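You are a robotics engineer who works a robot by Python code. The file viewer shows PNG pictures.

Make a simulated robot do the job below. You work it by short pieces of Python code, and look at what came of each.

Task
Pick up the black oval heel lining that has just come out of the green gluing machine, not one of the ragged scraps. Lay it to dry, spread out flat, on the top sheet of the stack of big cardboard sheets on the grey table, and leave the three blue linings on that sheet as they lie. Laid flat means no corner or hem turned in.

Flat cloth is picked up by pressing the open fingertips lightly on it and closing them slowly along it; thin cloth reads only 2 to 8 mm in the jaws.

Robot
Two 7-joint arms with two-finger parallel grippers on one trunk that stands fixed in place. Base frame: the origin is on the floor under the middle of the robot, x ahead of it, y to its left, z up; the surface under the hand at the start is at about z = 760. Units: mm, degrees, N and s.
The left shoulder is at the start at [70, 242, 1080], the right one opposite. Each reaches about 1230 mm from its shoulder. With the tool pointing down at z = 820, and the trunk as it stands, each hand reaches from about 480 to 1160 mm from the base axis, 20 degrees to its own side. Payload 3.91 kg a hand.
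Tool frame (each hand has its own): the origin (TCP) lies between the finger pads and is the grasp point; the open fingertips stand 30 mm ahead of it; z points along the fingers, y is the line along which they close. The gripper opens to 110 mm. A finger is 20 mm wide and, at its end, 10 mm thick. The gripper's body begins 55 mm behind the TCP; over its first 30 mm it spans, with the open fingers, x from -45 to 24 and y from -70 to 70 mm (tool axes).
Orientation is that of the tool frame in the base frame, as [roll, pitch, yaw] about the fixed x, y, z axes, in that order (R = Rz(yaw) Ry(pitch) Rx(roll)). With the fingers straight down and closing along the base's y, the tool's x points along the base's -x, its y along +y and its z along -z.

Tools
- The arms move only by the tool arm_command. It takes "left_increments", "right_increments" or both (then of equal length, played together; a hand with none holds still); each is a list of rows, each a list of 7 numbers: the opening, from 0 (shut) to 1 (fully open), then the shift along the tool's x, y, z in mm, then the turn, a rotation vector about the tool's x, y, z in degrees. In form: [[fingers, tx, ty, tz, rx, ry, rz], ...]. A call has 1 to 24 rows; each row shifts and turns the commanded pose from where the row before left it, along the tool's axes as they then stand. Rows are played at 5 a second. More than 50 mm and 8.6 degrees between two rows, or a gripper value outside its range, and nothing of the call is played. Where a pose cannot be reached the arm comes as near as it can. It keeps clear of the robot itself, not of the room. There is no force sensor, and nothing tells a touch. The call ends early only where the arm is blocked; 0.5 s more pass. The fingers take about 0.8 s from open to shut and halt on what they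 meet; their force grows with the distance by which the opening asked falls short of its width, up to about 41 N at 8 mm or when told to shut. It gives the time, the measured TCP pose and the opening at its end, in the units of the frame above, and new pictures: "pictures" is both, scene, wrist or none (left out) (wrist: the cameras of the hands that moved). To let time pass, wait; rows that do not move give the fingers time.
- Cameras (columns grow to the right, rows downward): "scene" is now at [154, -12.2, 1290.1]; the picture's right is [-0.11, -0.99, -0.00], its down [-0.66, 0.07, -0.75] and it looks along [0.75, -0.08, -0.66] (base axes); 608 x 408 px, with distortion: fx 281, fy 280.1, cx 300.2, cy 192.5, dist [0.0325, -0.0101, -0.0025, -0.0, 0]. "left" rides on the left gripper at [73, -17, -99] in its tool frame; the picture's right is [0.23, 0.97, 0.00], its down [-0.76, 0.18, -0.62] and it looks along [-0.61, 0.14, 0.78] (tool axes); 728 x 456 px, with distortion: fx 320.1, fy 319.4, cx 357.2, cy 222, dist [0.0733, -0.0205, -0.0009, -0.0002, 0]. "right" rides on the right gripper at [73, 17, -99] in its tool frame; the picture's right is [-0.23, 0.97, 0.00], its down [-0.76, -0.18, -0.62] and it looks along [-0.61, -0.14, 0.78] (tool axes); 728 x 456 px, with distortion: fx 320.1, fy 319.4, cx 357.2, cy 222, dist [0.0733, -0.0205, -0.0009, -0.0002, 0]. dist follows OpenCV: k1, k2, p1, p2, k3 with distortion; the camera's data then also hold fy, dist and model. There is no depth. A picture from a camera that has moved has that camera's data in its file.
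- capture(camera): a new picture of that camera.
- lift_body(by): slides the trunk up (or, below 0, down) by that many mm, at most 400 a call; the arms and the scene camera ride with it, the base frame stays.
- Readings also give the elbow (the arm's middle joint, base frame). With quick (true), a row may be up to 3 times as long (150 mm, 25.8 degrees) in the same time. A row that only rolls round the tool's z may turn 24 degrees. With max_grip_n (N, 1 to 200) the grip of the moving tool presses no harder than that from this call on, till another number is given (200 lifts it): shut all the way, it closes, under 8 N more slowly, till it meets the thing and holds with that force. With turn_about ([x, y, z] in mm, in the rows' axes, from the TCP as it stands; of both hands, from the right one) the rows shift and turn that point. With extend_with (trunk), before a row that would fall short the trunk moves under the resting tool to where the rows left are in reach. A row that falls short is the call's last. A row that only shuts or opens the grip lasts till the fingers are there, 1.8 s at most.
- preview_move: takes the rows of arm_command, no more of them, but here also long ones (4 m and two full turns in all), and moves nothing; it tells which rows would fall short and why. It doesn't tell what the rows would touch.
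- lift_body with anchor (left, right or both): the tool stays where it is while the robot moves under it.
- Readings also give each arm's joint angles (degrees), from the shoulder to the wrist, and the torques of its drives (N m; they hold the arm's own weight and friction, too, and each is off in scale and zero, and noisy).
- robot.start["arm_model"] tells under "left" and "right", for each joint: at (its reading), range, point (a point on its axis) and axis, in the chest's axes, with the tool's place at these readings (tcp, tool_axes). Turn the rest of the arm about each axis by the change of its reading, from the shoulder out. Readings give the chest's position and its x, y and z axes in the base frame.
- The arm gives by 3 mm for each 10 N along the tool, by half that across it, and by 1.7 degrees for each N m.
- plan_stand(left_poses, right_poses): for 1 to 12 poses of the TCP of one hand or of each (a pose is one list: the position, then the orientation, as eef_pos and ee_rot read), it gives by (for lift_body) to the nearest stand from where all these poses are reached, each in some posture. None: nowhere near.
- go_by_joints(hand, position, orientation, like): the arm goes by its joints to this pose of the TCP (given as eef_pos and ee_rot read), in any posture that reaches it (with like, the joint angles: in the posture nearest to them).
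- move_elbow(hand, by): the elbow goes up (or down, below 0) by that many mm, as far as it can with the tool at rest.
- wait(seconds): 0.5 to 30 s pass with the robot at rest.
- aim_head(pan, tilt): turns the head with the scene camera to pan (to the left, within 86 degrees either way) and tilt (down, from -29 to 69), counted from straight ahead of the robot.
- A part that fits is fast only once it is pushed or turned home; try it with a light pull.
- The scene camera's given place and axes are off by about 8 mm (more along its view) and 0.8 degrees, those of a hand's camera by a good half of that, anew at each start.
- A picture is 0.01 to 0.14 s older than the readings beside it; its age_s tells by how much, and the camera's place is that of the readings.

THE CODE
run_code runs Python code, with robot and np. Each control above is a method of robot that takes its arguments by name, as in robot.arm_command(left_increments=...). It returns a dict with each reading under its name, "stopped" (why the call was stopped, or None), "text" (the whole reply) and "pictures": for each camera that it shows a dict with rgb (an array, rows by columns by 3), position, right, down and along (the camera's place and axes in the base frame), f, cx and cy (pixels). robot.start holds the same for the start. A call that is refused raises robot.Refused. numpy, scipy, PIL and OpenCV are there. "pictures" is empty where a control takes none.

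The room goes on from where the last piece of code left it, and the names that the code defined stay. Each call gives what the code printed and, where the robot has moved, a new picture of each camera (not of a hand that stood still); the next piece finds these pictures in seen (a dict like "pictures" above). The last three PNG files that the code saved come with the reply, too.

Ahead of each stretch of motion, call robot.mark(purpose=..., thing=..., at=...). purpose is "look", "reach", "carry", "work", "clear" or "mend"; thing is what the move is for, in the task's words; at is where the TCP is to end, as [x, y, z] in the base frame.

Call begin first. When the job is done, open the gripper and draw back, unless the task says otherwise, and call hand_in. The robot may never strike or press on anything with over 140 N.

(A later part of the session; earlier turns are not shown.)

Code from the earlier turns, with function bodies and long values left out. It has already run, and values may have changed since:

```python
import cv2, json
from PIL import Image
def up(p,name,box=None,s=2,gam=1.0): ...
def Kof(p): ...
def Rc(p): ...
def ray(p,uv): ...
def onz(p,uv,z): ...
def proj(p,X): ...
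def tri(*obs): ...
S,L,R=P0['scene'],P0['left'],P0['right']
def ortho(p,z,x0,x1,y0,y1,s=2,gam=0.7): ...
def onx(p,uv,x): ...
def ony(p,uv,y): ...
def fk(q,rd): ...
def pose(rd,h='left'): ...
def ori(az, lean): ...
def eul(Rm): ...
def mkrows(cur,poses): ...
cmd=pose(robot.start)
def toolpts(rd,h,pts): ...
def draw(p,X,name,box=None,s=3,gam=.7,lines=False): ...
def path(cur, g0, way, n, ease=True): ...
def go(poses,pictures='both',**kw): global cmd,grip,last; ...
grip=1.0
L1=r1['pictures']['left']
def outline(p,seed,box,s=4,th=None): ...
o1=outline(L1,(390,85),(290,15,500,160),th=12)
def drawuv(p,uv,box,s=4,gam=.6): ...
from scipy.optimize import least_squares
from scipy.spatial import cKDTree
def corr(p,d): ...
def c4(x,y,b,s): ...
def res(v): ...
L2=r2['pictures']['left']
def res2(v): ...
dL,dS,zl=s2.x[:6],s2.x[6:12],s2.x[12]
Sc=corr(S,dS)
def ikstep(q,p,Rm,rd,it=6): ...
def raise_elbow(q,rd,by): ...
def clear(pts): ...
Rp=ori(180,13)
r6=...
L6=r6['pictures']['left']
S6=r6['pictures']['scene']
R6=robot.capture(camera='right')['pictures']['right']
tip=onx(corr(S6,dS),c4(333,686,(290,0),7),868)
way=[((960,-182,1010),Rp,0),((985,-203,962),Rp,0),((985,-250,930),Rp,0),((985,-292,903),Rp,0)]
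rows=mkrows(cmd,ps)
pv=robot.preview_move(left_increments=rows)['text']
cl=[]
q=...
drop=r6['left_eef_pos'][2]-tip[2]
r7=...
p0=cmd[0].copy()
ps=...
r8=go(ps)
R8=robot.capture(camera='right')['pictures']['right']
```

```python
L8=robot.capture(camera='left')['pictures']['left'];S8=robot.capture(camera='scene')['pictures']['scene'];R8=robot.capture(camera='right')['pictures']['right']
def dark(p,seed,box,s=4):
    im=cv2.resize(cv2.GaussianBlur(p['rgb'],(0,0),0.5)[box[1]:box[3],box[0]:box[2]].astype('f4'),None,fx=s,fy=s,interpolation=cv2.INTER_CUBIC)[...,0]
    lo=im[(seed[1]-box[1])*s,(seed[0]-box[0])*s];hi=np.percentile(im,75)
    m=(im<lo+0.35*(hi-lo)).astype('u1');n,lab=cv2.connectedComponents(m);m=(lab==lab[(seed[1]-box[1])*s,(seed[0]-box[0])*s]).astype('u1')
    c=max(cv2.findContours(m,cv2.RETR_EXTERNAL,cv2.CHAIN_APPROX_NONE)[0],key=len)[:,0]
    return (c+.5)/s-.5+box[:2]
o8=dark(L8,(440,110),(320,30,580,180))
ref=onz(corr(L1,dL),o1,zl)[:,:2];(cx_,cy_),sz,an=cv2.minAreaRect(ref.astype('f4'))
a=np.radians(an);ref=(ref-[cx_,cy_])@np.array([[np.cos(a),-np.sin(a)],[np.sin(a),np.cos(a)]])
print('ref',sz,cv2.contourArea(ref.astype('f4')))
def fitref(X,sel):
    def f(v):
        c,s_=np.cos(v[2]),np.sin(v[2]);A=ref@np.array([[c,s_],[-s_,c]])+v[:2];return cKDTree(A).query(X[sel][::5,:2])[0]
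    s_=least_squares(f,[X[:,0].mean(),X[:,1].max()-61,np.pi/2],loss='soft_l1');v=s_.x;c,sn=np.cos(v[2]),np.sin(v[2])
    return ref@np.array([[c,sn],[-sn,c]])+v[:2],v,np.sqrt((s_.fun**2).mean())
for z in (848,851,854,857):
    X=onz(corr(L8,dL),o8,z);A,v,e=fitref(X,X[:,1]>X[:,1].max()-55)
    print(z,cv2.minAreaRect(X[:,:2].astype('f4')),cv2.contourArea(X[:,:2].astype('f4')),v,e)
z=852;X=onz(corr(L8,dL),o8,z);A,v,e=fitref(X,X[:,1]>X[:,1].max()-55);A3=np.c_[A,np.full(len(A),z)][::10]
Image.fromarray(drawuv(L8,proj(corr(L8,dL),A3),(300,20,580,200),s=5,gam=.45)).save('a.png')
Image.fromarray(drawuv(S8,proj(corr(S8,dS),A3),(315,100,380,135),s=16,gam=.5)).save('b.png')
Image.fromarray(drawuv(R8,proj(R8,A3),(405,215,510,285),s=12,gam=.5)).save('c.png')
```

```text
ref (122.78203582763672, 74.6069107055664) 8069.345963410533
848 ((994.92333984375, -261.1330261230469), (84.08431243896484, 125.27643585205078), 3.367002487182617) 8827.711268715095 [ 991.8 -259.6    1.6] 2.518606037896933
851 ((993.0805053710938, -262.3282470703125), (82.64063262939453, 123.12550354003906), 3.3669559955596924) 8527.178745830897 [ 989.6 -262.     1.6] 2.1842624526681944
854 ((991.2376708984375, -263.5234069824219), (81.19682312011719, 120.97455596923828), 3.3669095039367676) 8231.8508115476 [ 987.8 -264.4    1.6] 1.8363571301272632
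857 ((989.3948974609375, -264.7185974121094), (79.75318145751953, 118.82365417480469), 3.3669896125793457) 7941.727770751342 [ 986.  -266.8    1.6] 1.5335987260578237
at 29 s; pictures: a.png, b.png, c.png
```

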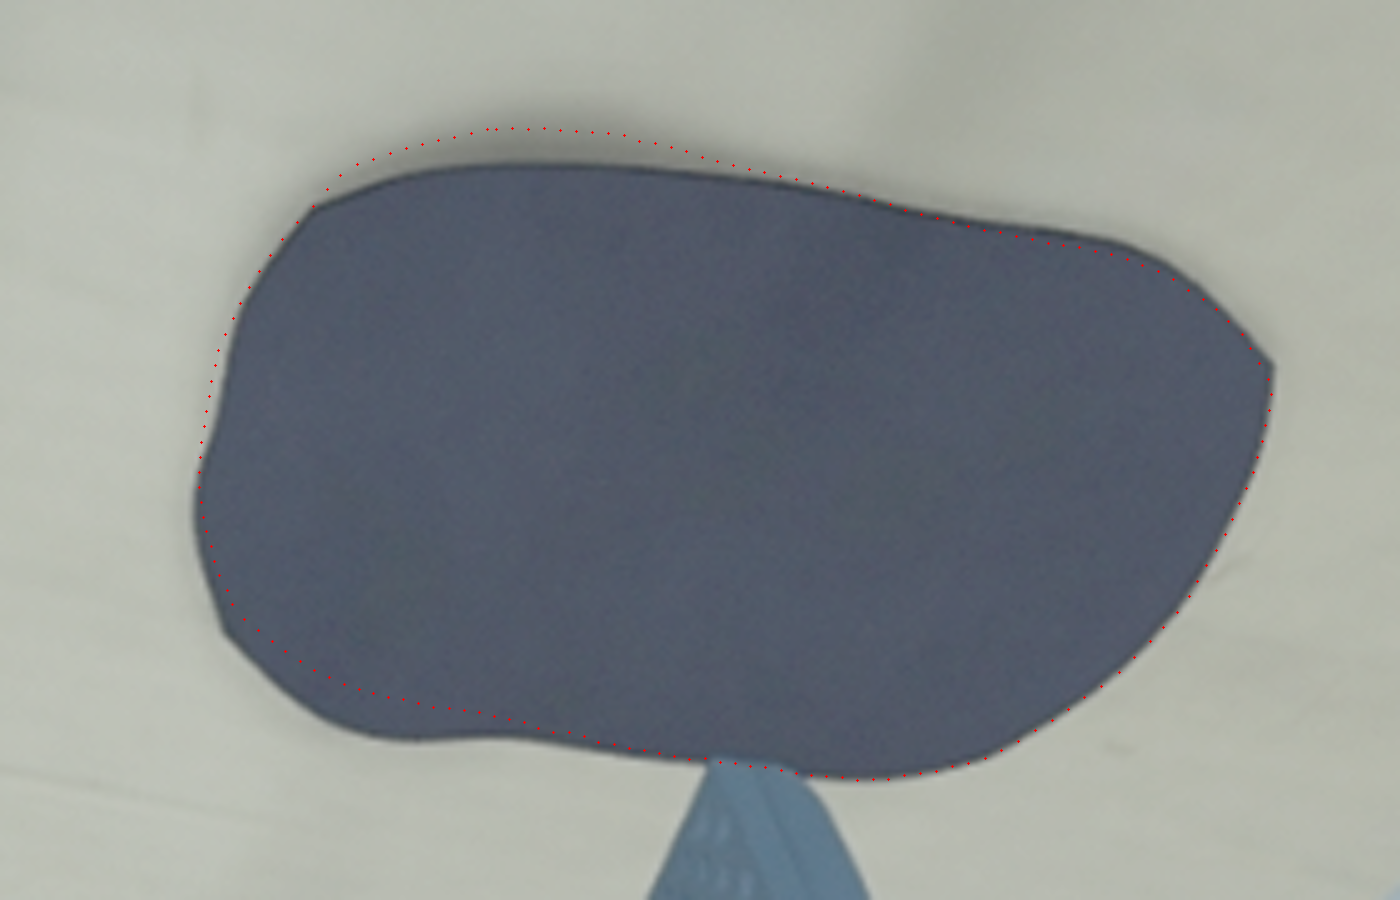

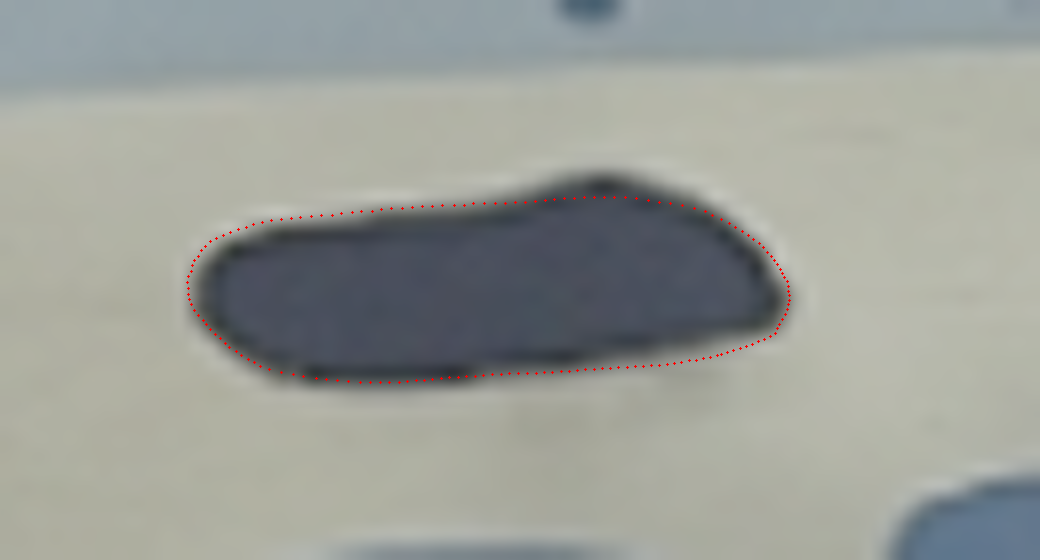

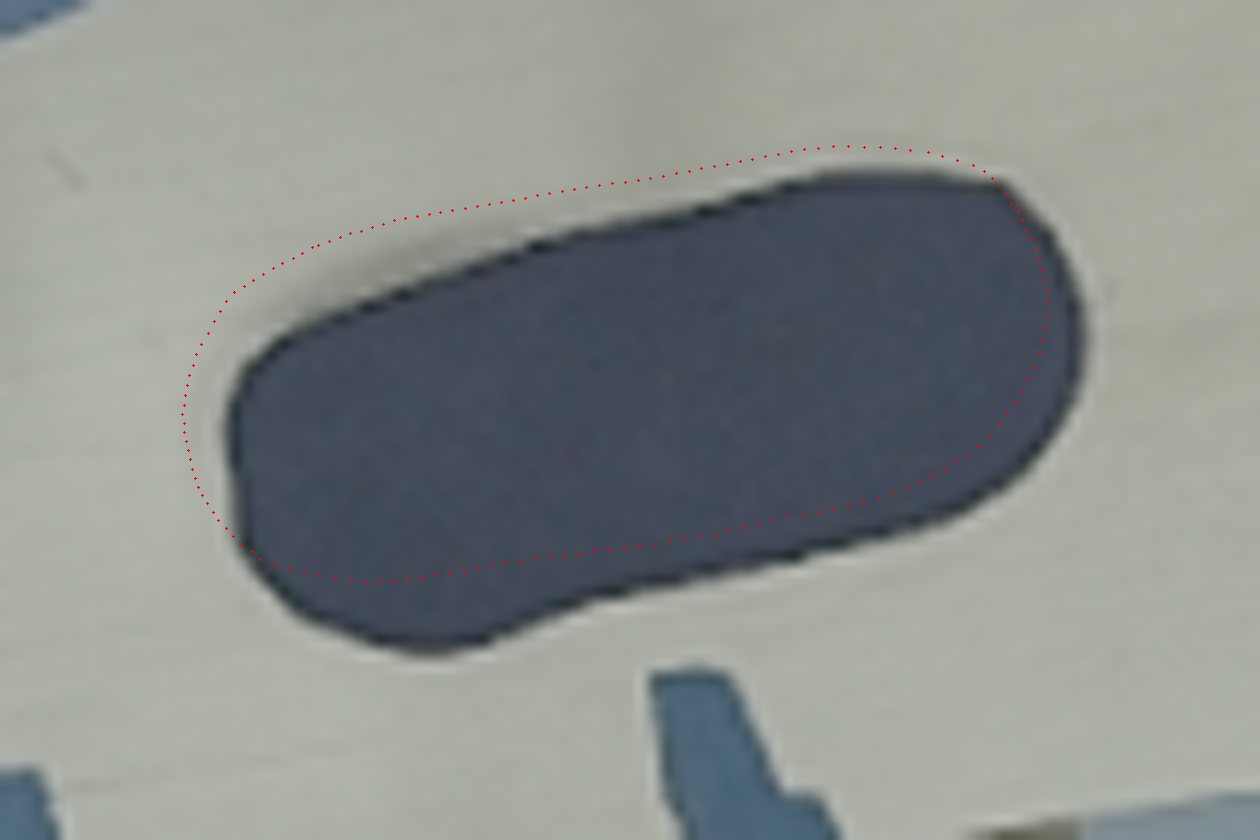

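```python
robot.wait(seconds=4)
L9=robot.capture(camera='left')['pictures']['left'];S9=robot.capture(camera='scene')['pictures']['scene'];R9=robot.capture(camera='right')['pictures']['right']
Image.fromarray(drawuv(L9,o8[::12],(300,20,580,200),s=5,gam=.45)).save('a.png')
Image.fromarray(drawuv(R9,[],(405,215,510,285),s=12,gam=.5)).save('c.png')
```

```text
at 33 s; pictures: scene, a.png, c.png
```

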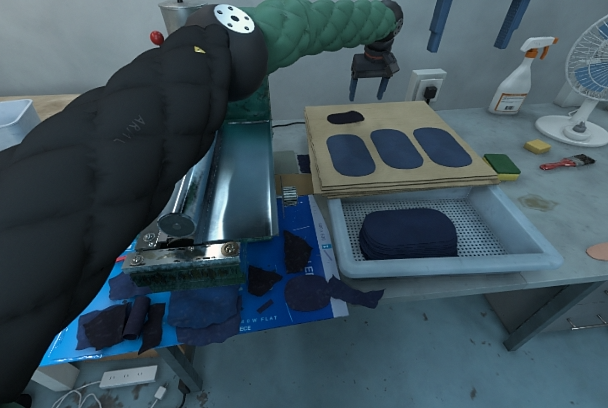

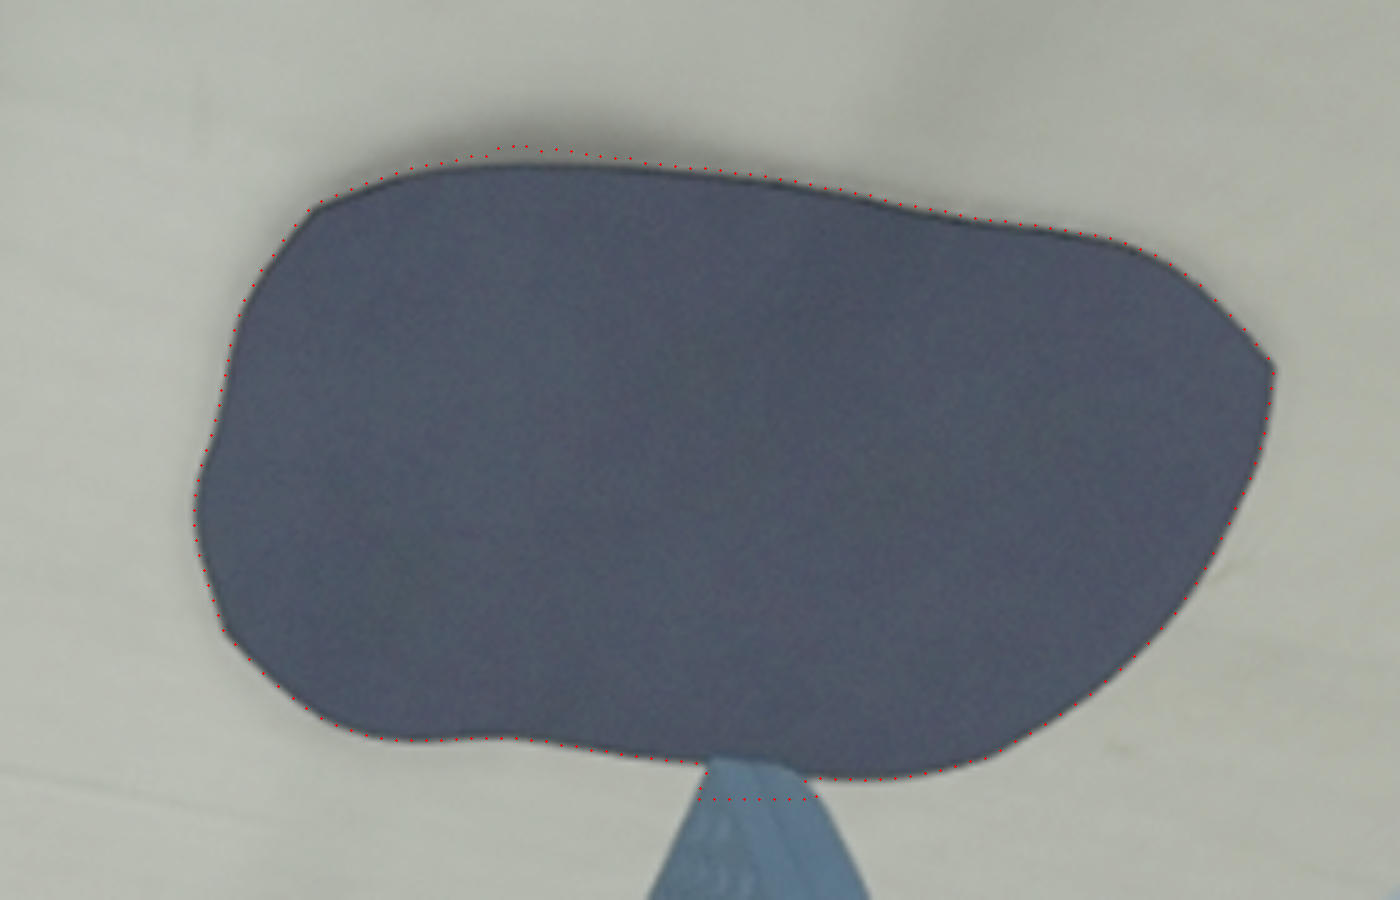

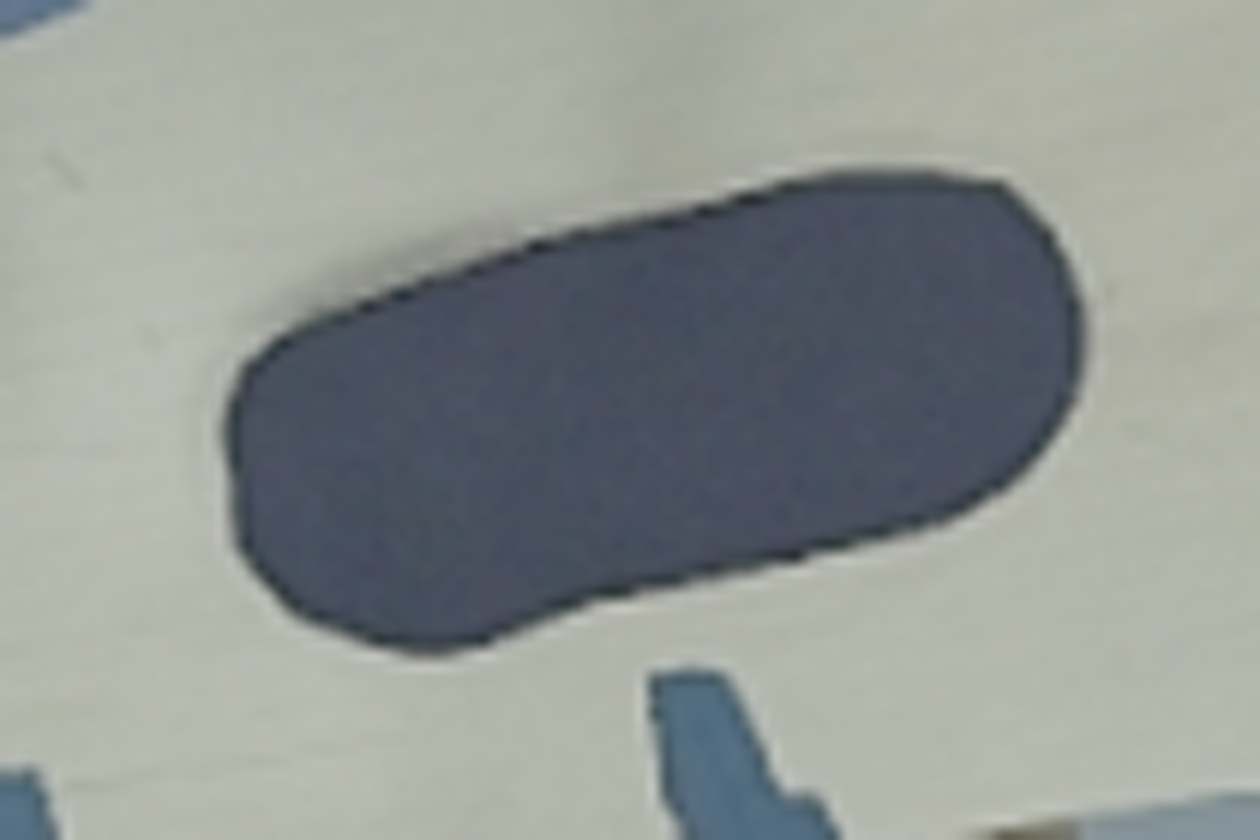

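```python
L7=r7['pictures']['left'];L8a=r8['pictures']['left']
c6,c7,c8=corr(L6,dL),corr(L7,dL),corr(L8a,dL)
print(tri((c7,c4(1015,476,(200,0),3)),(c8,c4(1037,400,(200,0),3))))
print(tri((c6,c4(650,370,(230,0),4)),(c7,(710,105)),(c8,(688,81))))
print(tri((c7,(510,281)),(c8,c4(945,748,(200,0),3)),(corr(S8,dS),c4(42,453,(300,50),8))))
print(tri((c7,c4(208,128,(200,0),3)),(c8,c4(420,120,(200,0),3))))
# photometric plane sweep on the bare sheet
def samp(p,z,x0,x1,y0,y1):
    xs,ys=np.meshgrid(np.arange(x0,x1,.7),np.arange(y0,y1,.7),indexing='ij')
    uv=proj(p,np.c_[xs.ravel(),ys.ravel(),np.full(xs.size,z)]).reshape(xs.shape+(2,)).astype('f4')
    g=cv2.remap(p['rgb'].astype('f4').mean(2),uv[...,0],uv[...,1],cv2.INTER_LINEAR)
    g=cv2.GaussianBlur(g,(0,0),1.2)/cv2.GaussianBlur(g,(0,0),6)-1;return g/g.std()
for z in range(842,860,2): print(z,round(float((samp(c7,z,980,1070,-440,-350)*samp(c6,z,980,1070,-440,-350)).mean()),2),round(float((samp(c7,z,960,1060,-195,-150)*samp(c8,z,960,1060,-195,-150)).mean()),2))
corners={'tailL':c4(1273,366,(300,20),5),'tailR':c4(990,757,(300,20),5),'endN':c4(314,208,(300,20),5),'endF':c4(226,632,(300,20),5),'tip':c4(220,410,(300,20),5),'crestN':c4(540,165,(300,20),5),'crestF':c4(400,740,(300,20),5)}
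for k,uv in corners.items(): print(k,onz(corr(L8,dL),uv,862 if 'crest' in k else 852))
print('ref corners',[onz(corr(L2,dL),c4(x,y,(230,40),3),zl) for x,y in ((1018,285),(250,111))])
```

```text
(array([ 974.3, -207.8,  864.6]), [[-3.9, -0.6], [3.2, 0.3]])
(array([ 939.7, -152.6,  853. ]), [[-0.2, 0.2], [0.7, -5.5], [0.1, 4.0]])
(array([1092.9, -142.9,  852.7]), [[-4.3, -3.0], [3.3, -0.4], [-0.2, -0.7]])
(array([ 964.1, -330.4,  840.3]), [[-0.3, -1.8], [0.1, 1.4]])
842 0.04 0.04
844 0.03 0.18
846 0.02 0.25
848 0.02 0.32
850 0.04 0.34
852 0.06 0.26
854 0.06 0.2
856 0.05 0.14
858 0.04 0.08
tailL [ 958.2 -212.5  852. ]
tailR [1015.3 -209.9  852. ]
endN [ 965.7 -317.4  852. ]
endF [1020.7 -315.8  852. ]
tip [ 990.1 -322.6  852. ]
crestN [ 952.2 -298.2  862. ]
crestF [1024.2 -291.1  862. ]
ref corners [array([848.2, 275.8, 886. ]), array([744.8, 258.1, 886. ])]
at 33 s; pictures: none, as the robot has not moved
```

```python
Rs=ori(180,7)
tgt=np.array([990,-281,878.5])
ps=path(cmd,grip,[((989,-281,900),Rs,40/110)],5,ease=True)
ps+= [(np.array([990,-281,z]),Rs,40/110) for z in (891,885,881,878.5)]
pv=robot.preview_move(left_increments=mkrows(cmd,ps))['text'];print(pv)
q=r8['left_joint angles']
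for p,Rm,g in ps[1::2]: q=ikstep(q,p,Rm,r8,3)
cl=clear(fk(q,r8)[0]);print(q,cl)
if pv.startswith('every') and cl>75:
    robot.mark(purpose='work',thing='black oval heel lining',at=[989,-280,883])
    r10=go(ps)
    up(r10['pictures']['left'],'a.png',(200,20,620,300),s=3,gam=.5)
    up(r10['pictures']['scene'],'b.png',(300,50,430,150),s=8,gam=.6)
```

```text
every row is in reach
[  94.3  -21.2 -114.5   20.5  111.5  -79.5   40.3] 101.72978160080322
stopped None t 34.6 pos [ 989.2 -279.4  887.6] err [-0.8  1.6  9.1] roterr [0.  0.1 0.1] gap 39.8
 elbow [575.0, 45.2, 1125.0] q [96.9, -17.6, -114.1, 29.1, 111.2, -77.9, 44.6] tau [37.23, 4.16, 10.85, -5.55, -0.4, -0.2, 0.09] chest [9.6, -5.8, 1080.4]
at 35 s; pictures: scene, left, a.png, b.png
```

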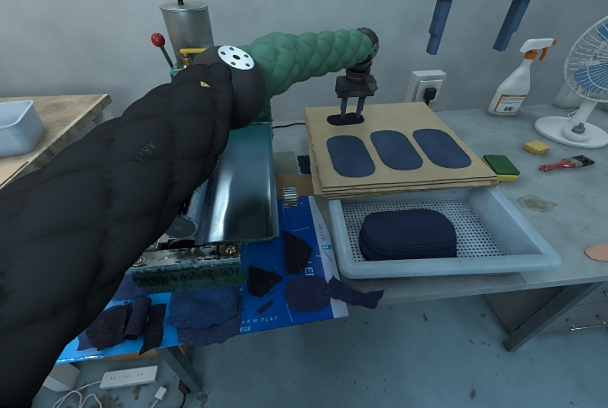

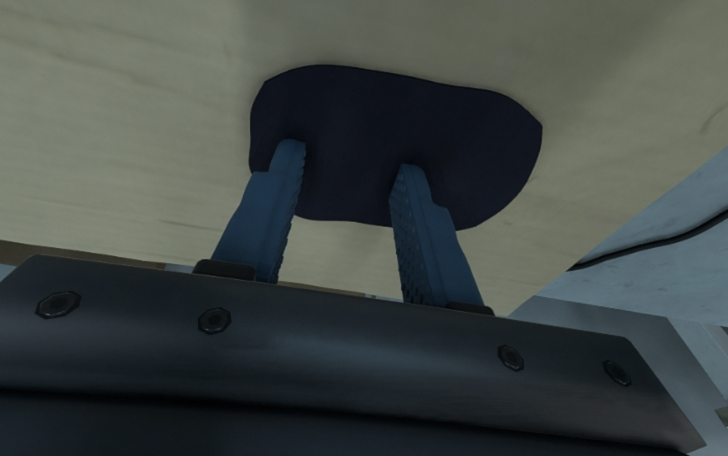

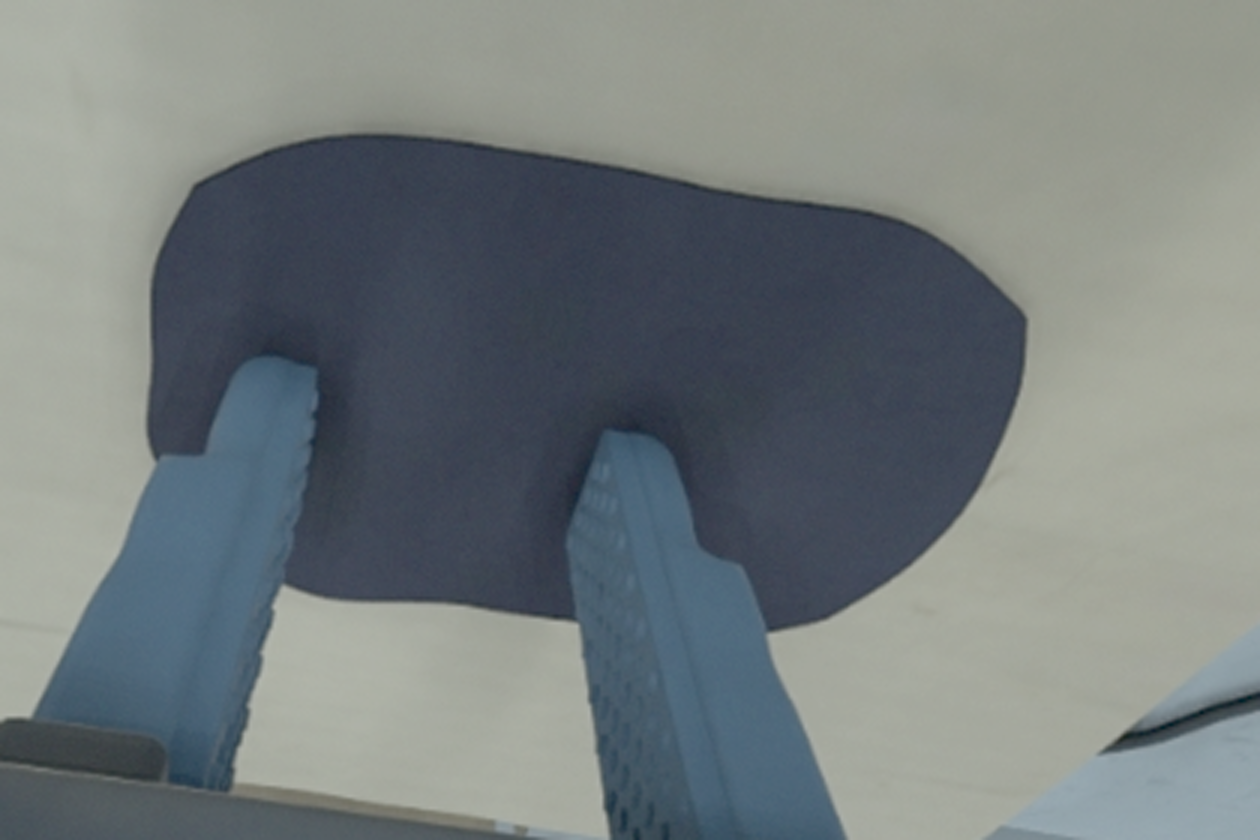

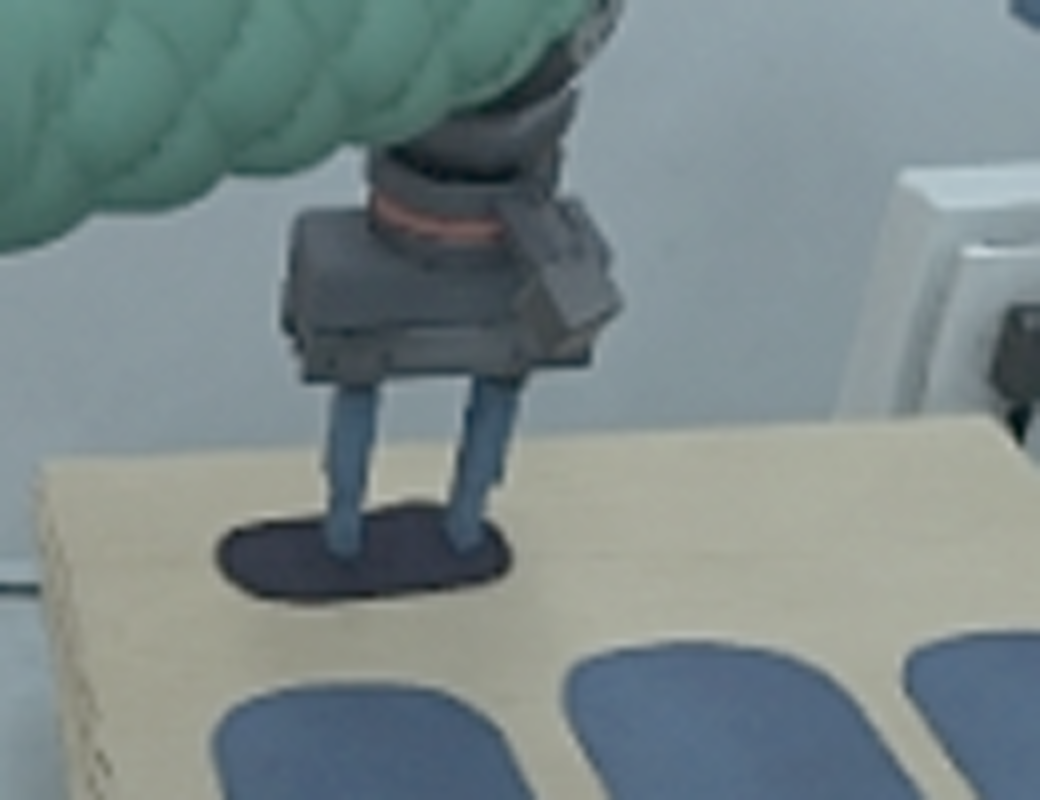

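```python
L10=r10['pictures']['left'];c10=corr(L10,dL)
def edge(p,seed,box,s=4,fr=0.5):
    im=cv2.resize(cv2.GaussianBlur(p['rgb'],(0,0),0.5)[box[1]:box[3],box[0]:box[2]].astype('f4'),None,fx=s,fy=s,interpolation=cv2.INTER_CUBIC)
    f=im[...,1]-0.75*im[...,2]
    lo=f[(seed[1]-box[1])*s,(seed[0]-box[0])*s];hi=np.percentile(f,80)
    m=(f<lo+fr*(hi-lo)).astype('u1');m=cv2.morphologyEx(m,cv2.MORPH_OPEN,np.ones((5,5)));n,lab=cv2.connectedComponents(m);m=(lab==lab[(seed[1]-box[1])*s,(seed[0]-box[0])*s]).astype('u1')
    c=max(cv2.findContours(m,cv2.RETR_EXTERNAL,cv2.CHAIN_APPROX_NONE)[0],key=len)[:,0]
    return (c+.5)/s-.5+box[:2]
def rect(p,z,c,ang,W=170,H=110,s=7,gam=.45):
    a=np.radians(ang);u=np.array([np.cos(a),np.sin(a)]);v=np.array([np.sin(a),-np.cos(a)])
    I,J=np.meshgrid(np.arange(-W/2,W/2,1/s),np.arange(-H/2,H/2,1/s))
    X=np.array(c)+I[...,None]*u+J[...,None]*v
    uv=proj(p,np.c_[X.reshape(-1,2),np.full(I.size,z)]).reshape(I.shape+(2,)).astype('f4')
    im=cv2.remap(p['rgb'],uv[...,0],uv[...,1],cv2.INTER_CUBIC);im=(255*(im/255.)**gam).astype('u1').copy()
    for x,y in ref[::12]: cv2.circle(im,(int((x+W/2)*s),int((-y+H/2)*s)),1,(255,0,0),-1)
    return im
tl=c4(1026,320,(200,20),3);tr=c4(828,617,(200,20),3)
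tl1=c4(1113,318,(200,0),4);tr1=c4(972,557,(200,0),4);en1=c4(518,155,(200,0),4);ef1=c4(473,445,(200,0),4)
Q=onz(corr(L1,dL),[tl1,tr1,en1,ef1],zl);print(Q,np.linalg.norm(Q[0]-Q[1]),np.linalg.norm(Q[0]-Q[2]),np.linalg.norm(Q[2]-Q[3]))
for z in (850,852,854,856):
    Q=onz(c10,[tl,tr,c4(195,187,(200,20),3),c4(152,350,(200,20),3)],z);print(z,Q[:,:2].tolist(),np.linalg.norm(Q[0]-Q[1]),np.linalg.norm(Q[0]-Q[2]))
Image.fromarray(np.vstack([rect(corr(L1,dL),zl,(cx_,cy_),an,H=95),rect(c10,854,(988.5,-264.5),91,H=95)])).save('a.png')
Image.fromarray(drawuv(L10,[],(230,50,340,220),s=7,gam=.35)).save('b.png')
```

```text
[[847.5 276.5 886. ]
 [858.2 222.9 886. ]
 [745.  257.9 886. ]
 [755.  202.4 886. ]] 54.70427906787747 104.15666660104714 56.34296122899688
850 [[958.1798748226933, -207.93923679569116], [1015.8571903115212, -205.14274979215878], [966.1410436441664, -315.8980960434728], [990.4104379947574, -321.33034072034854]] 57.745069586577856 108.25199997730444
852 [[957.3720859866721, -209.33057282869254], [1014.0863917294741, -206.58077739213434], [965.200331091085, -315.4868961445514], [989.0645113104065, -320.82844130598863]] 56.78092858373261 106.44456961891444
854 [[956.564297150651, -210.72190886169395], [1012.3155931474271, -208.0188049921099], [964.2596185380036, -315.07569624563], [987.7185846260554, -320.3265418916288]] 55.816787580887365 104.63713926052442
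856 [[955.7565083146299, -212.11324489469536], [1010.54479456538, -209.45683259208548], [963.318905984922, -314.66449634670863], [986.3726579417043, -319.8246424772689]] 54.85264657804212 102.82970890213439
at 35 s; pictures: a.png, b.png
```

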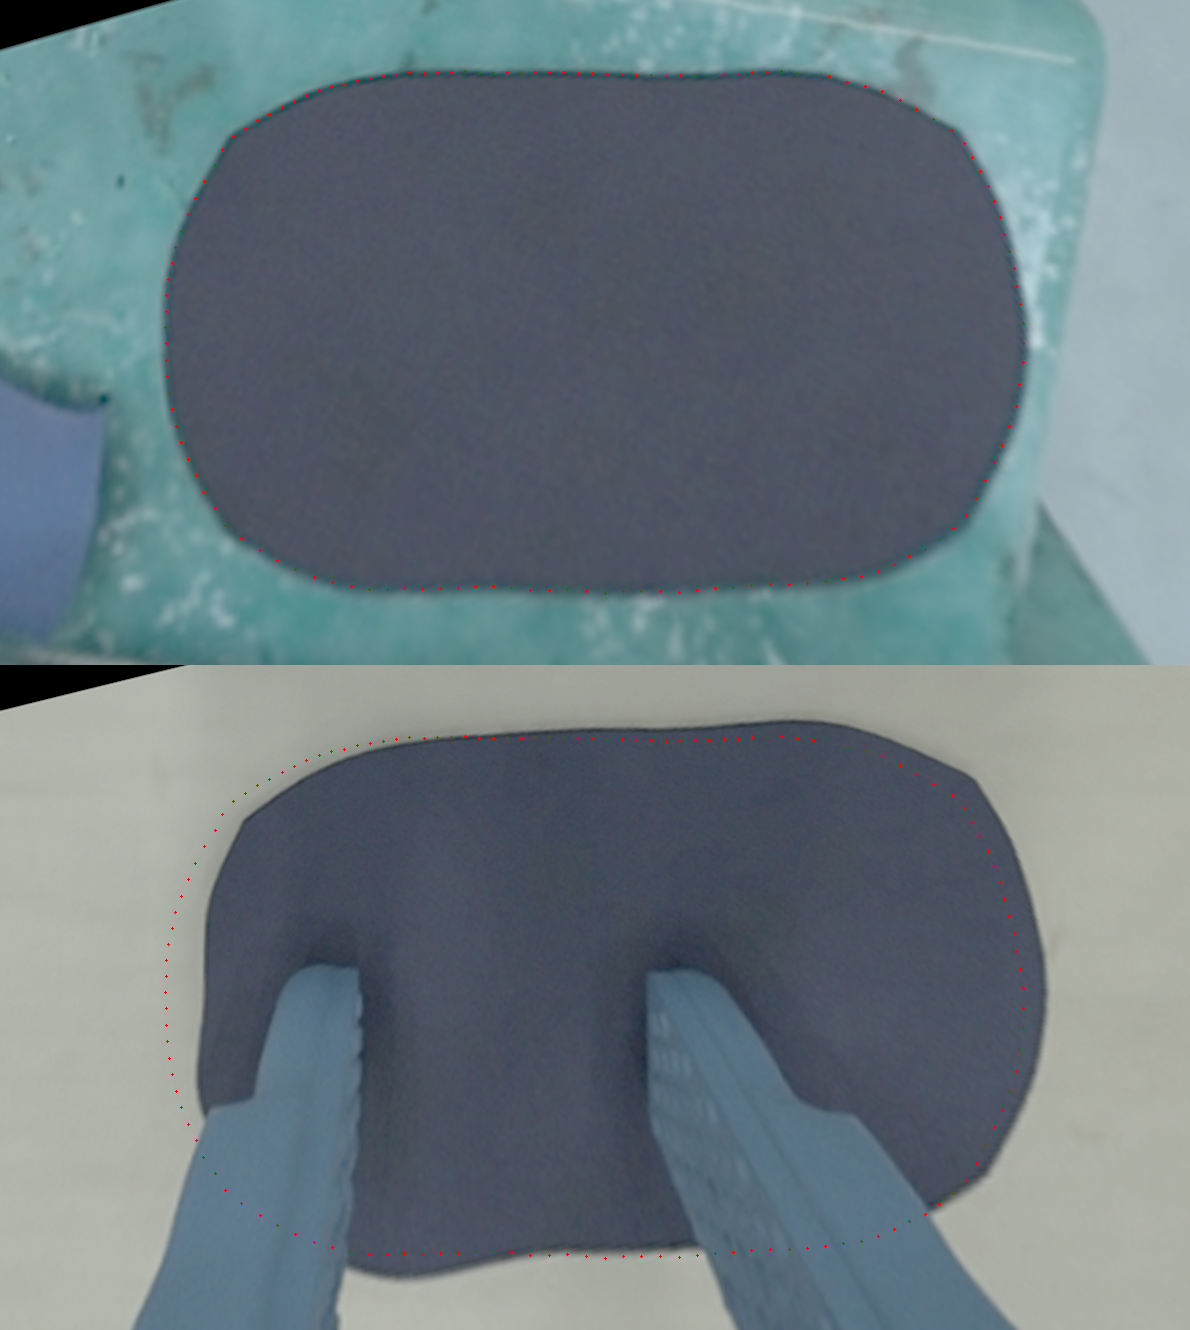

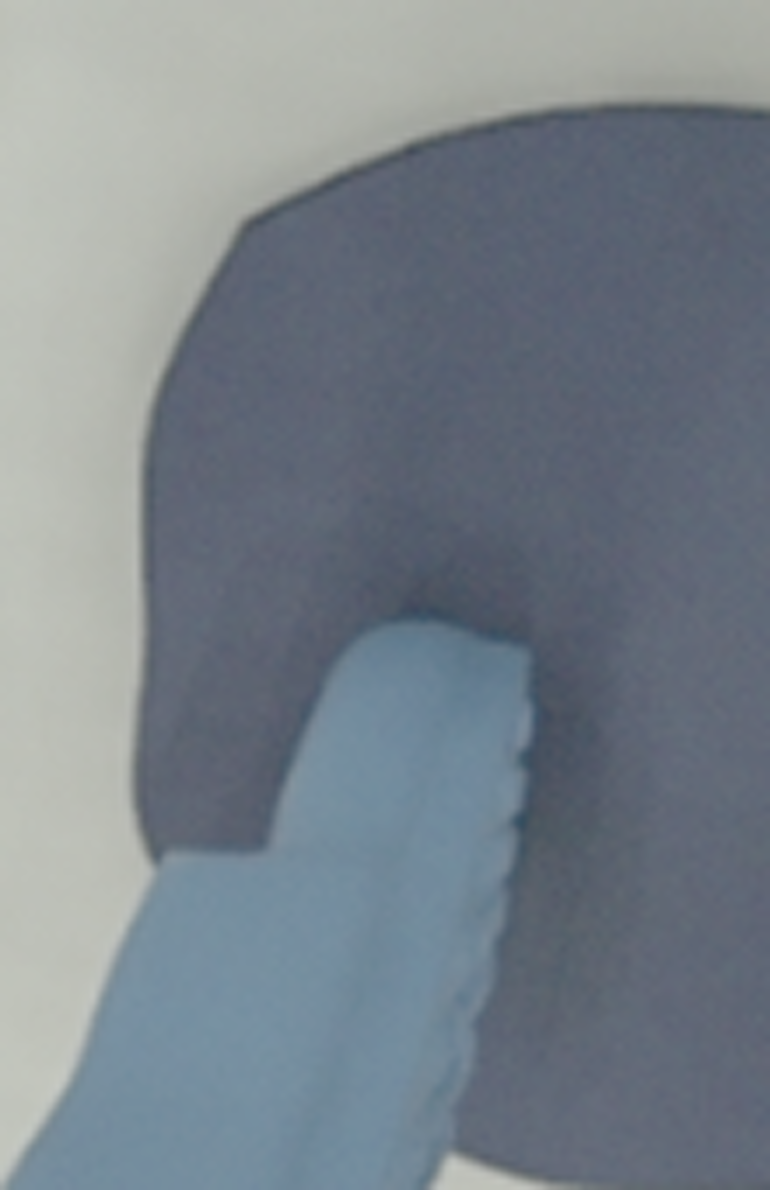

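```python
p0=cmd[0].copy()
ps=[(p0+[0,dy,0],Rs,g/110) for dy,g in ((2,40),(5,40),(9,40),(13,43.5),(17,43.5),(20,47),(22,47))]
robot.mark(purpose='work',thing='black oval heel lining',at=(p0+[0,22,5]).tolist())
r11=go(ps)
L11=r11['pictures']['left'];c11=corr(L11,dL)
Q=onz(c11,(440,130),854);print(Q)
up(L11,'a.png',(200,20,620,300),s=3,gam=.5)
up(r11['pictures']['scene'],'b.png',(300,50,430,150),s=8,gam=.6)
Image.fromarray(rect(c11,854,(987,-243),92,H=100)).save('c.png')
```

```text
stopped None t 36.3 pos [ 990.5 -258.7  886.9] err [0.5 0.3 8.4] roterr [ 0.4 -0.2  0. ] gap 46.5
 elbow [584.4, 79.7, 1135.4] q [97.9, -14.1, -113.6, 34.6, 110.3, -76.6, 46.5] tau [37.56, 7.21, 10.89, -5.69, -0.54, -0.31, 0.17] chest [9.6, -5.8, 1080.2]
[ 968.3 -226.9  854. ]
at 36 s; pictures: scene, left, a.png, b.png, c.png
```

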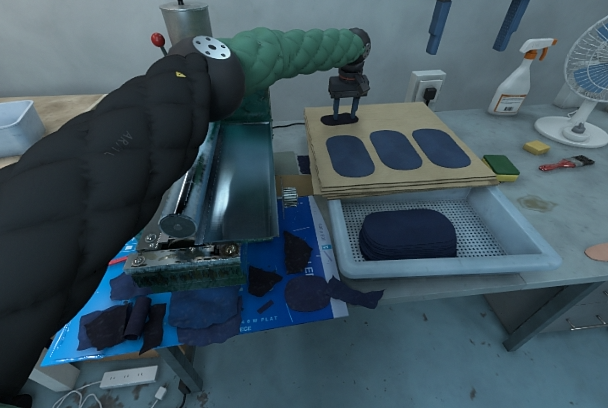

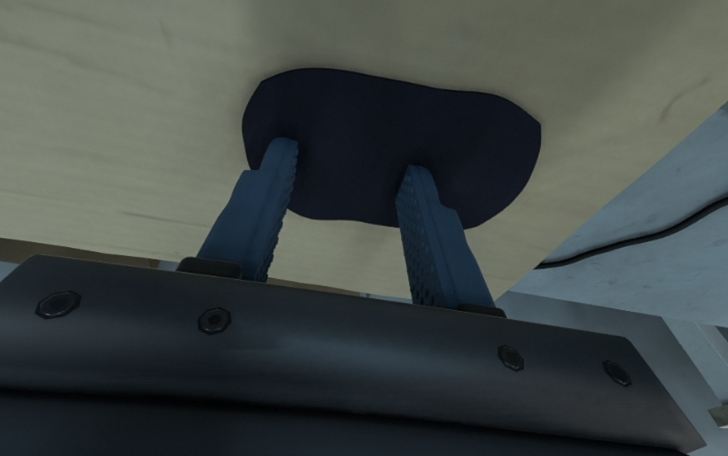

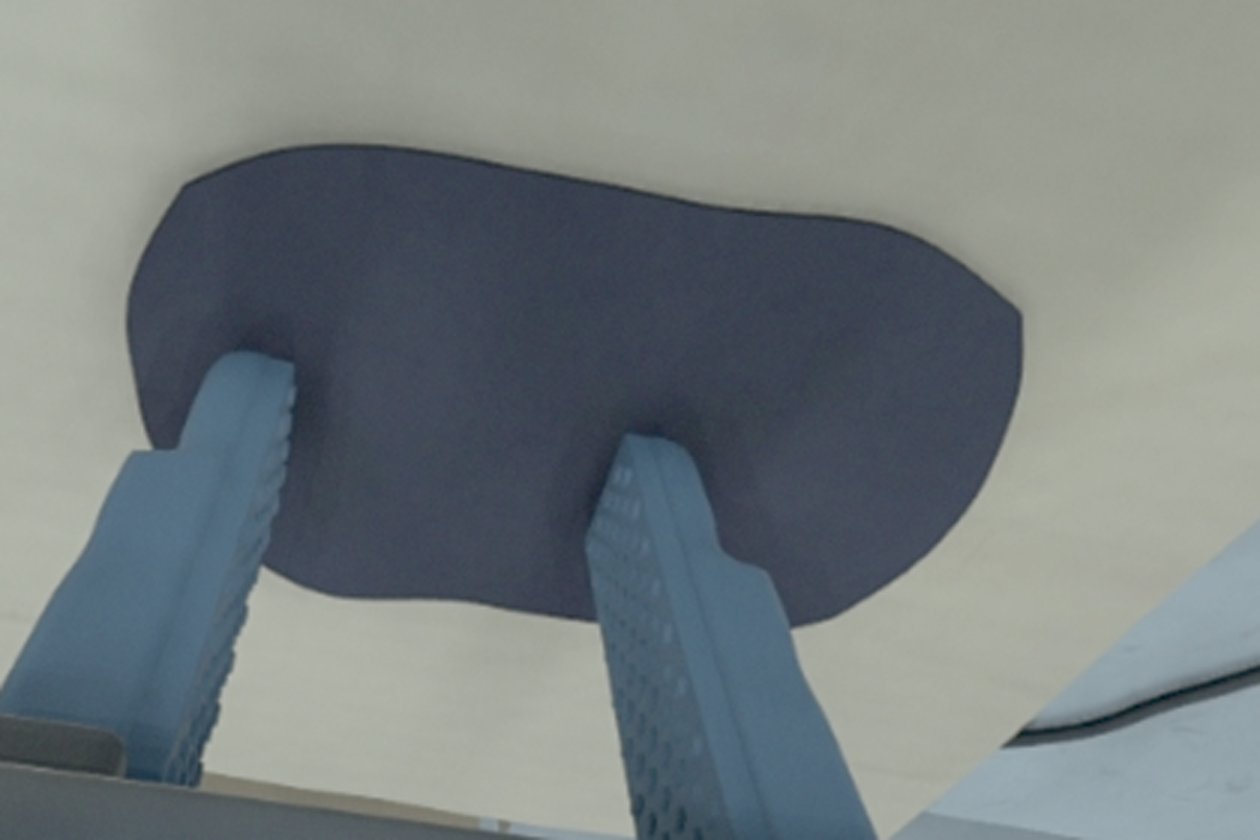

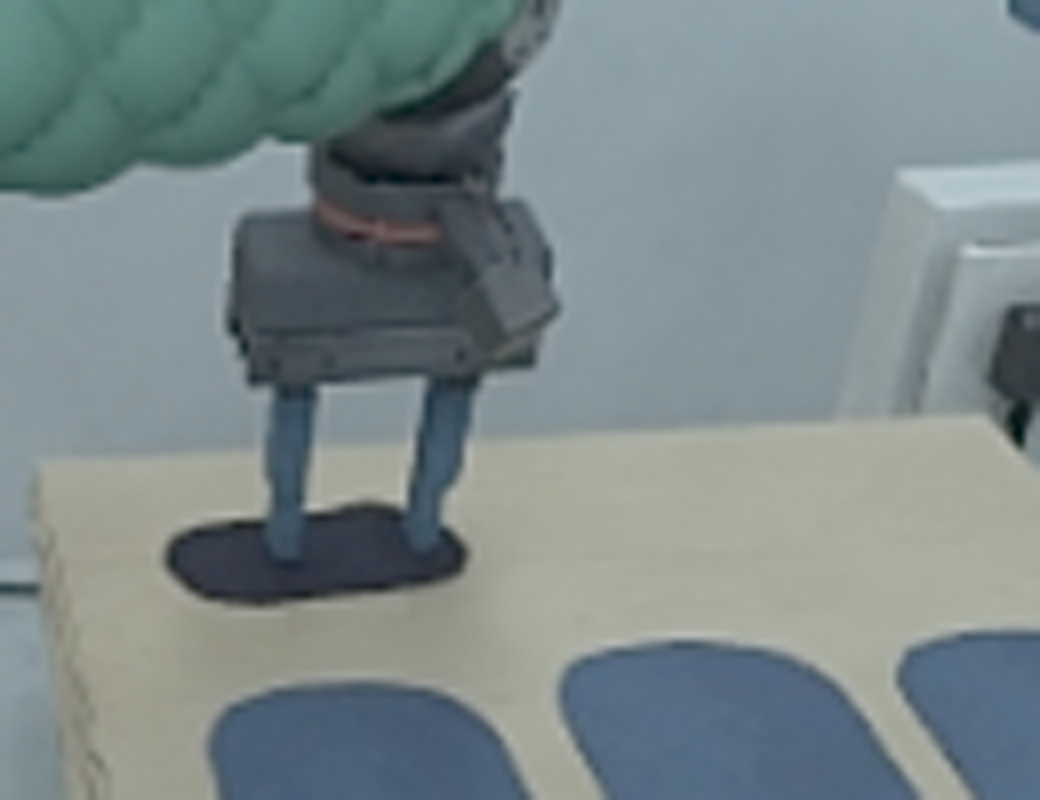

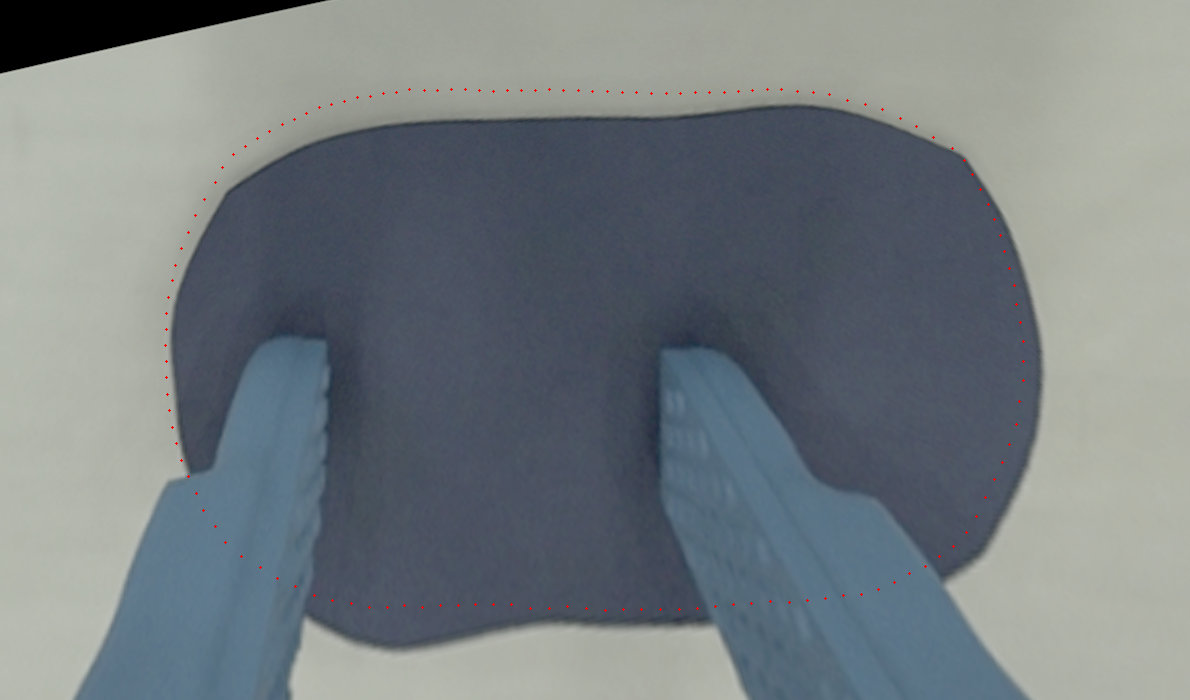

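```python
p0=cmd[0].copy()
ps=[(p0+[0,0,5],Rs,grip),(p0+[0,0,13],Rs,grip)]
ps+=path((ps[-1][0],Rs),grip,[((975,-262,950),ori(180,11),.9)],5)
robot.mark(purpose='clear',thing='black oval heel lining',at=[975,-262,950])
r12=go(ps)
L12=r12['pictures']['left'];c12=corr(L12,dL)
up(L12,'a.png',(220,0,560,220),s=4,gam=.5)
R12=robot.capture(camera='right')['pictures']['right']
Image.fromarray(np.vstack([drawuv(r12['pictures']['scene'],[],(310,100,380,135),s=16,gam=.5),drawuv(R12,[],(410,205,522,285),s=10,gam=.5)])).save('b.png')
Image.fromarray(rect(c12,854,(990,-244),92,H=100)).save('c.png')
```

```text
stopped None t 38.2 pos [ 975.9 -261.5  953.9] err [0.9 0.5 3.9] roterr [-0.   0.  -0.1] gap 99.3
 elbow [581.4, 103.9, 1198.8] q [104.4, -11.2, -114.4, 43.6, 110.6, -74.9, 51.7] tau [43.6, 6.94, 18.39, -7.54, -0.23, -0.09, 0.14] chest [11.2, -5.9, 1082.3]
at 38 s; pictures: scene, left, a.png, b.png, c.png
```

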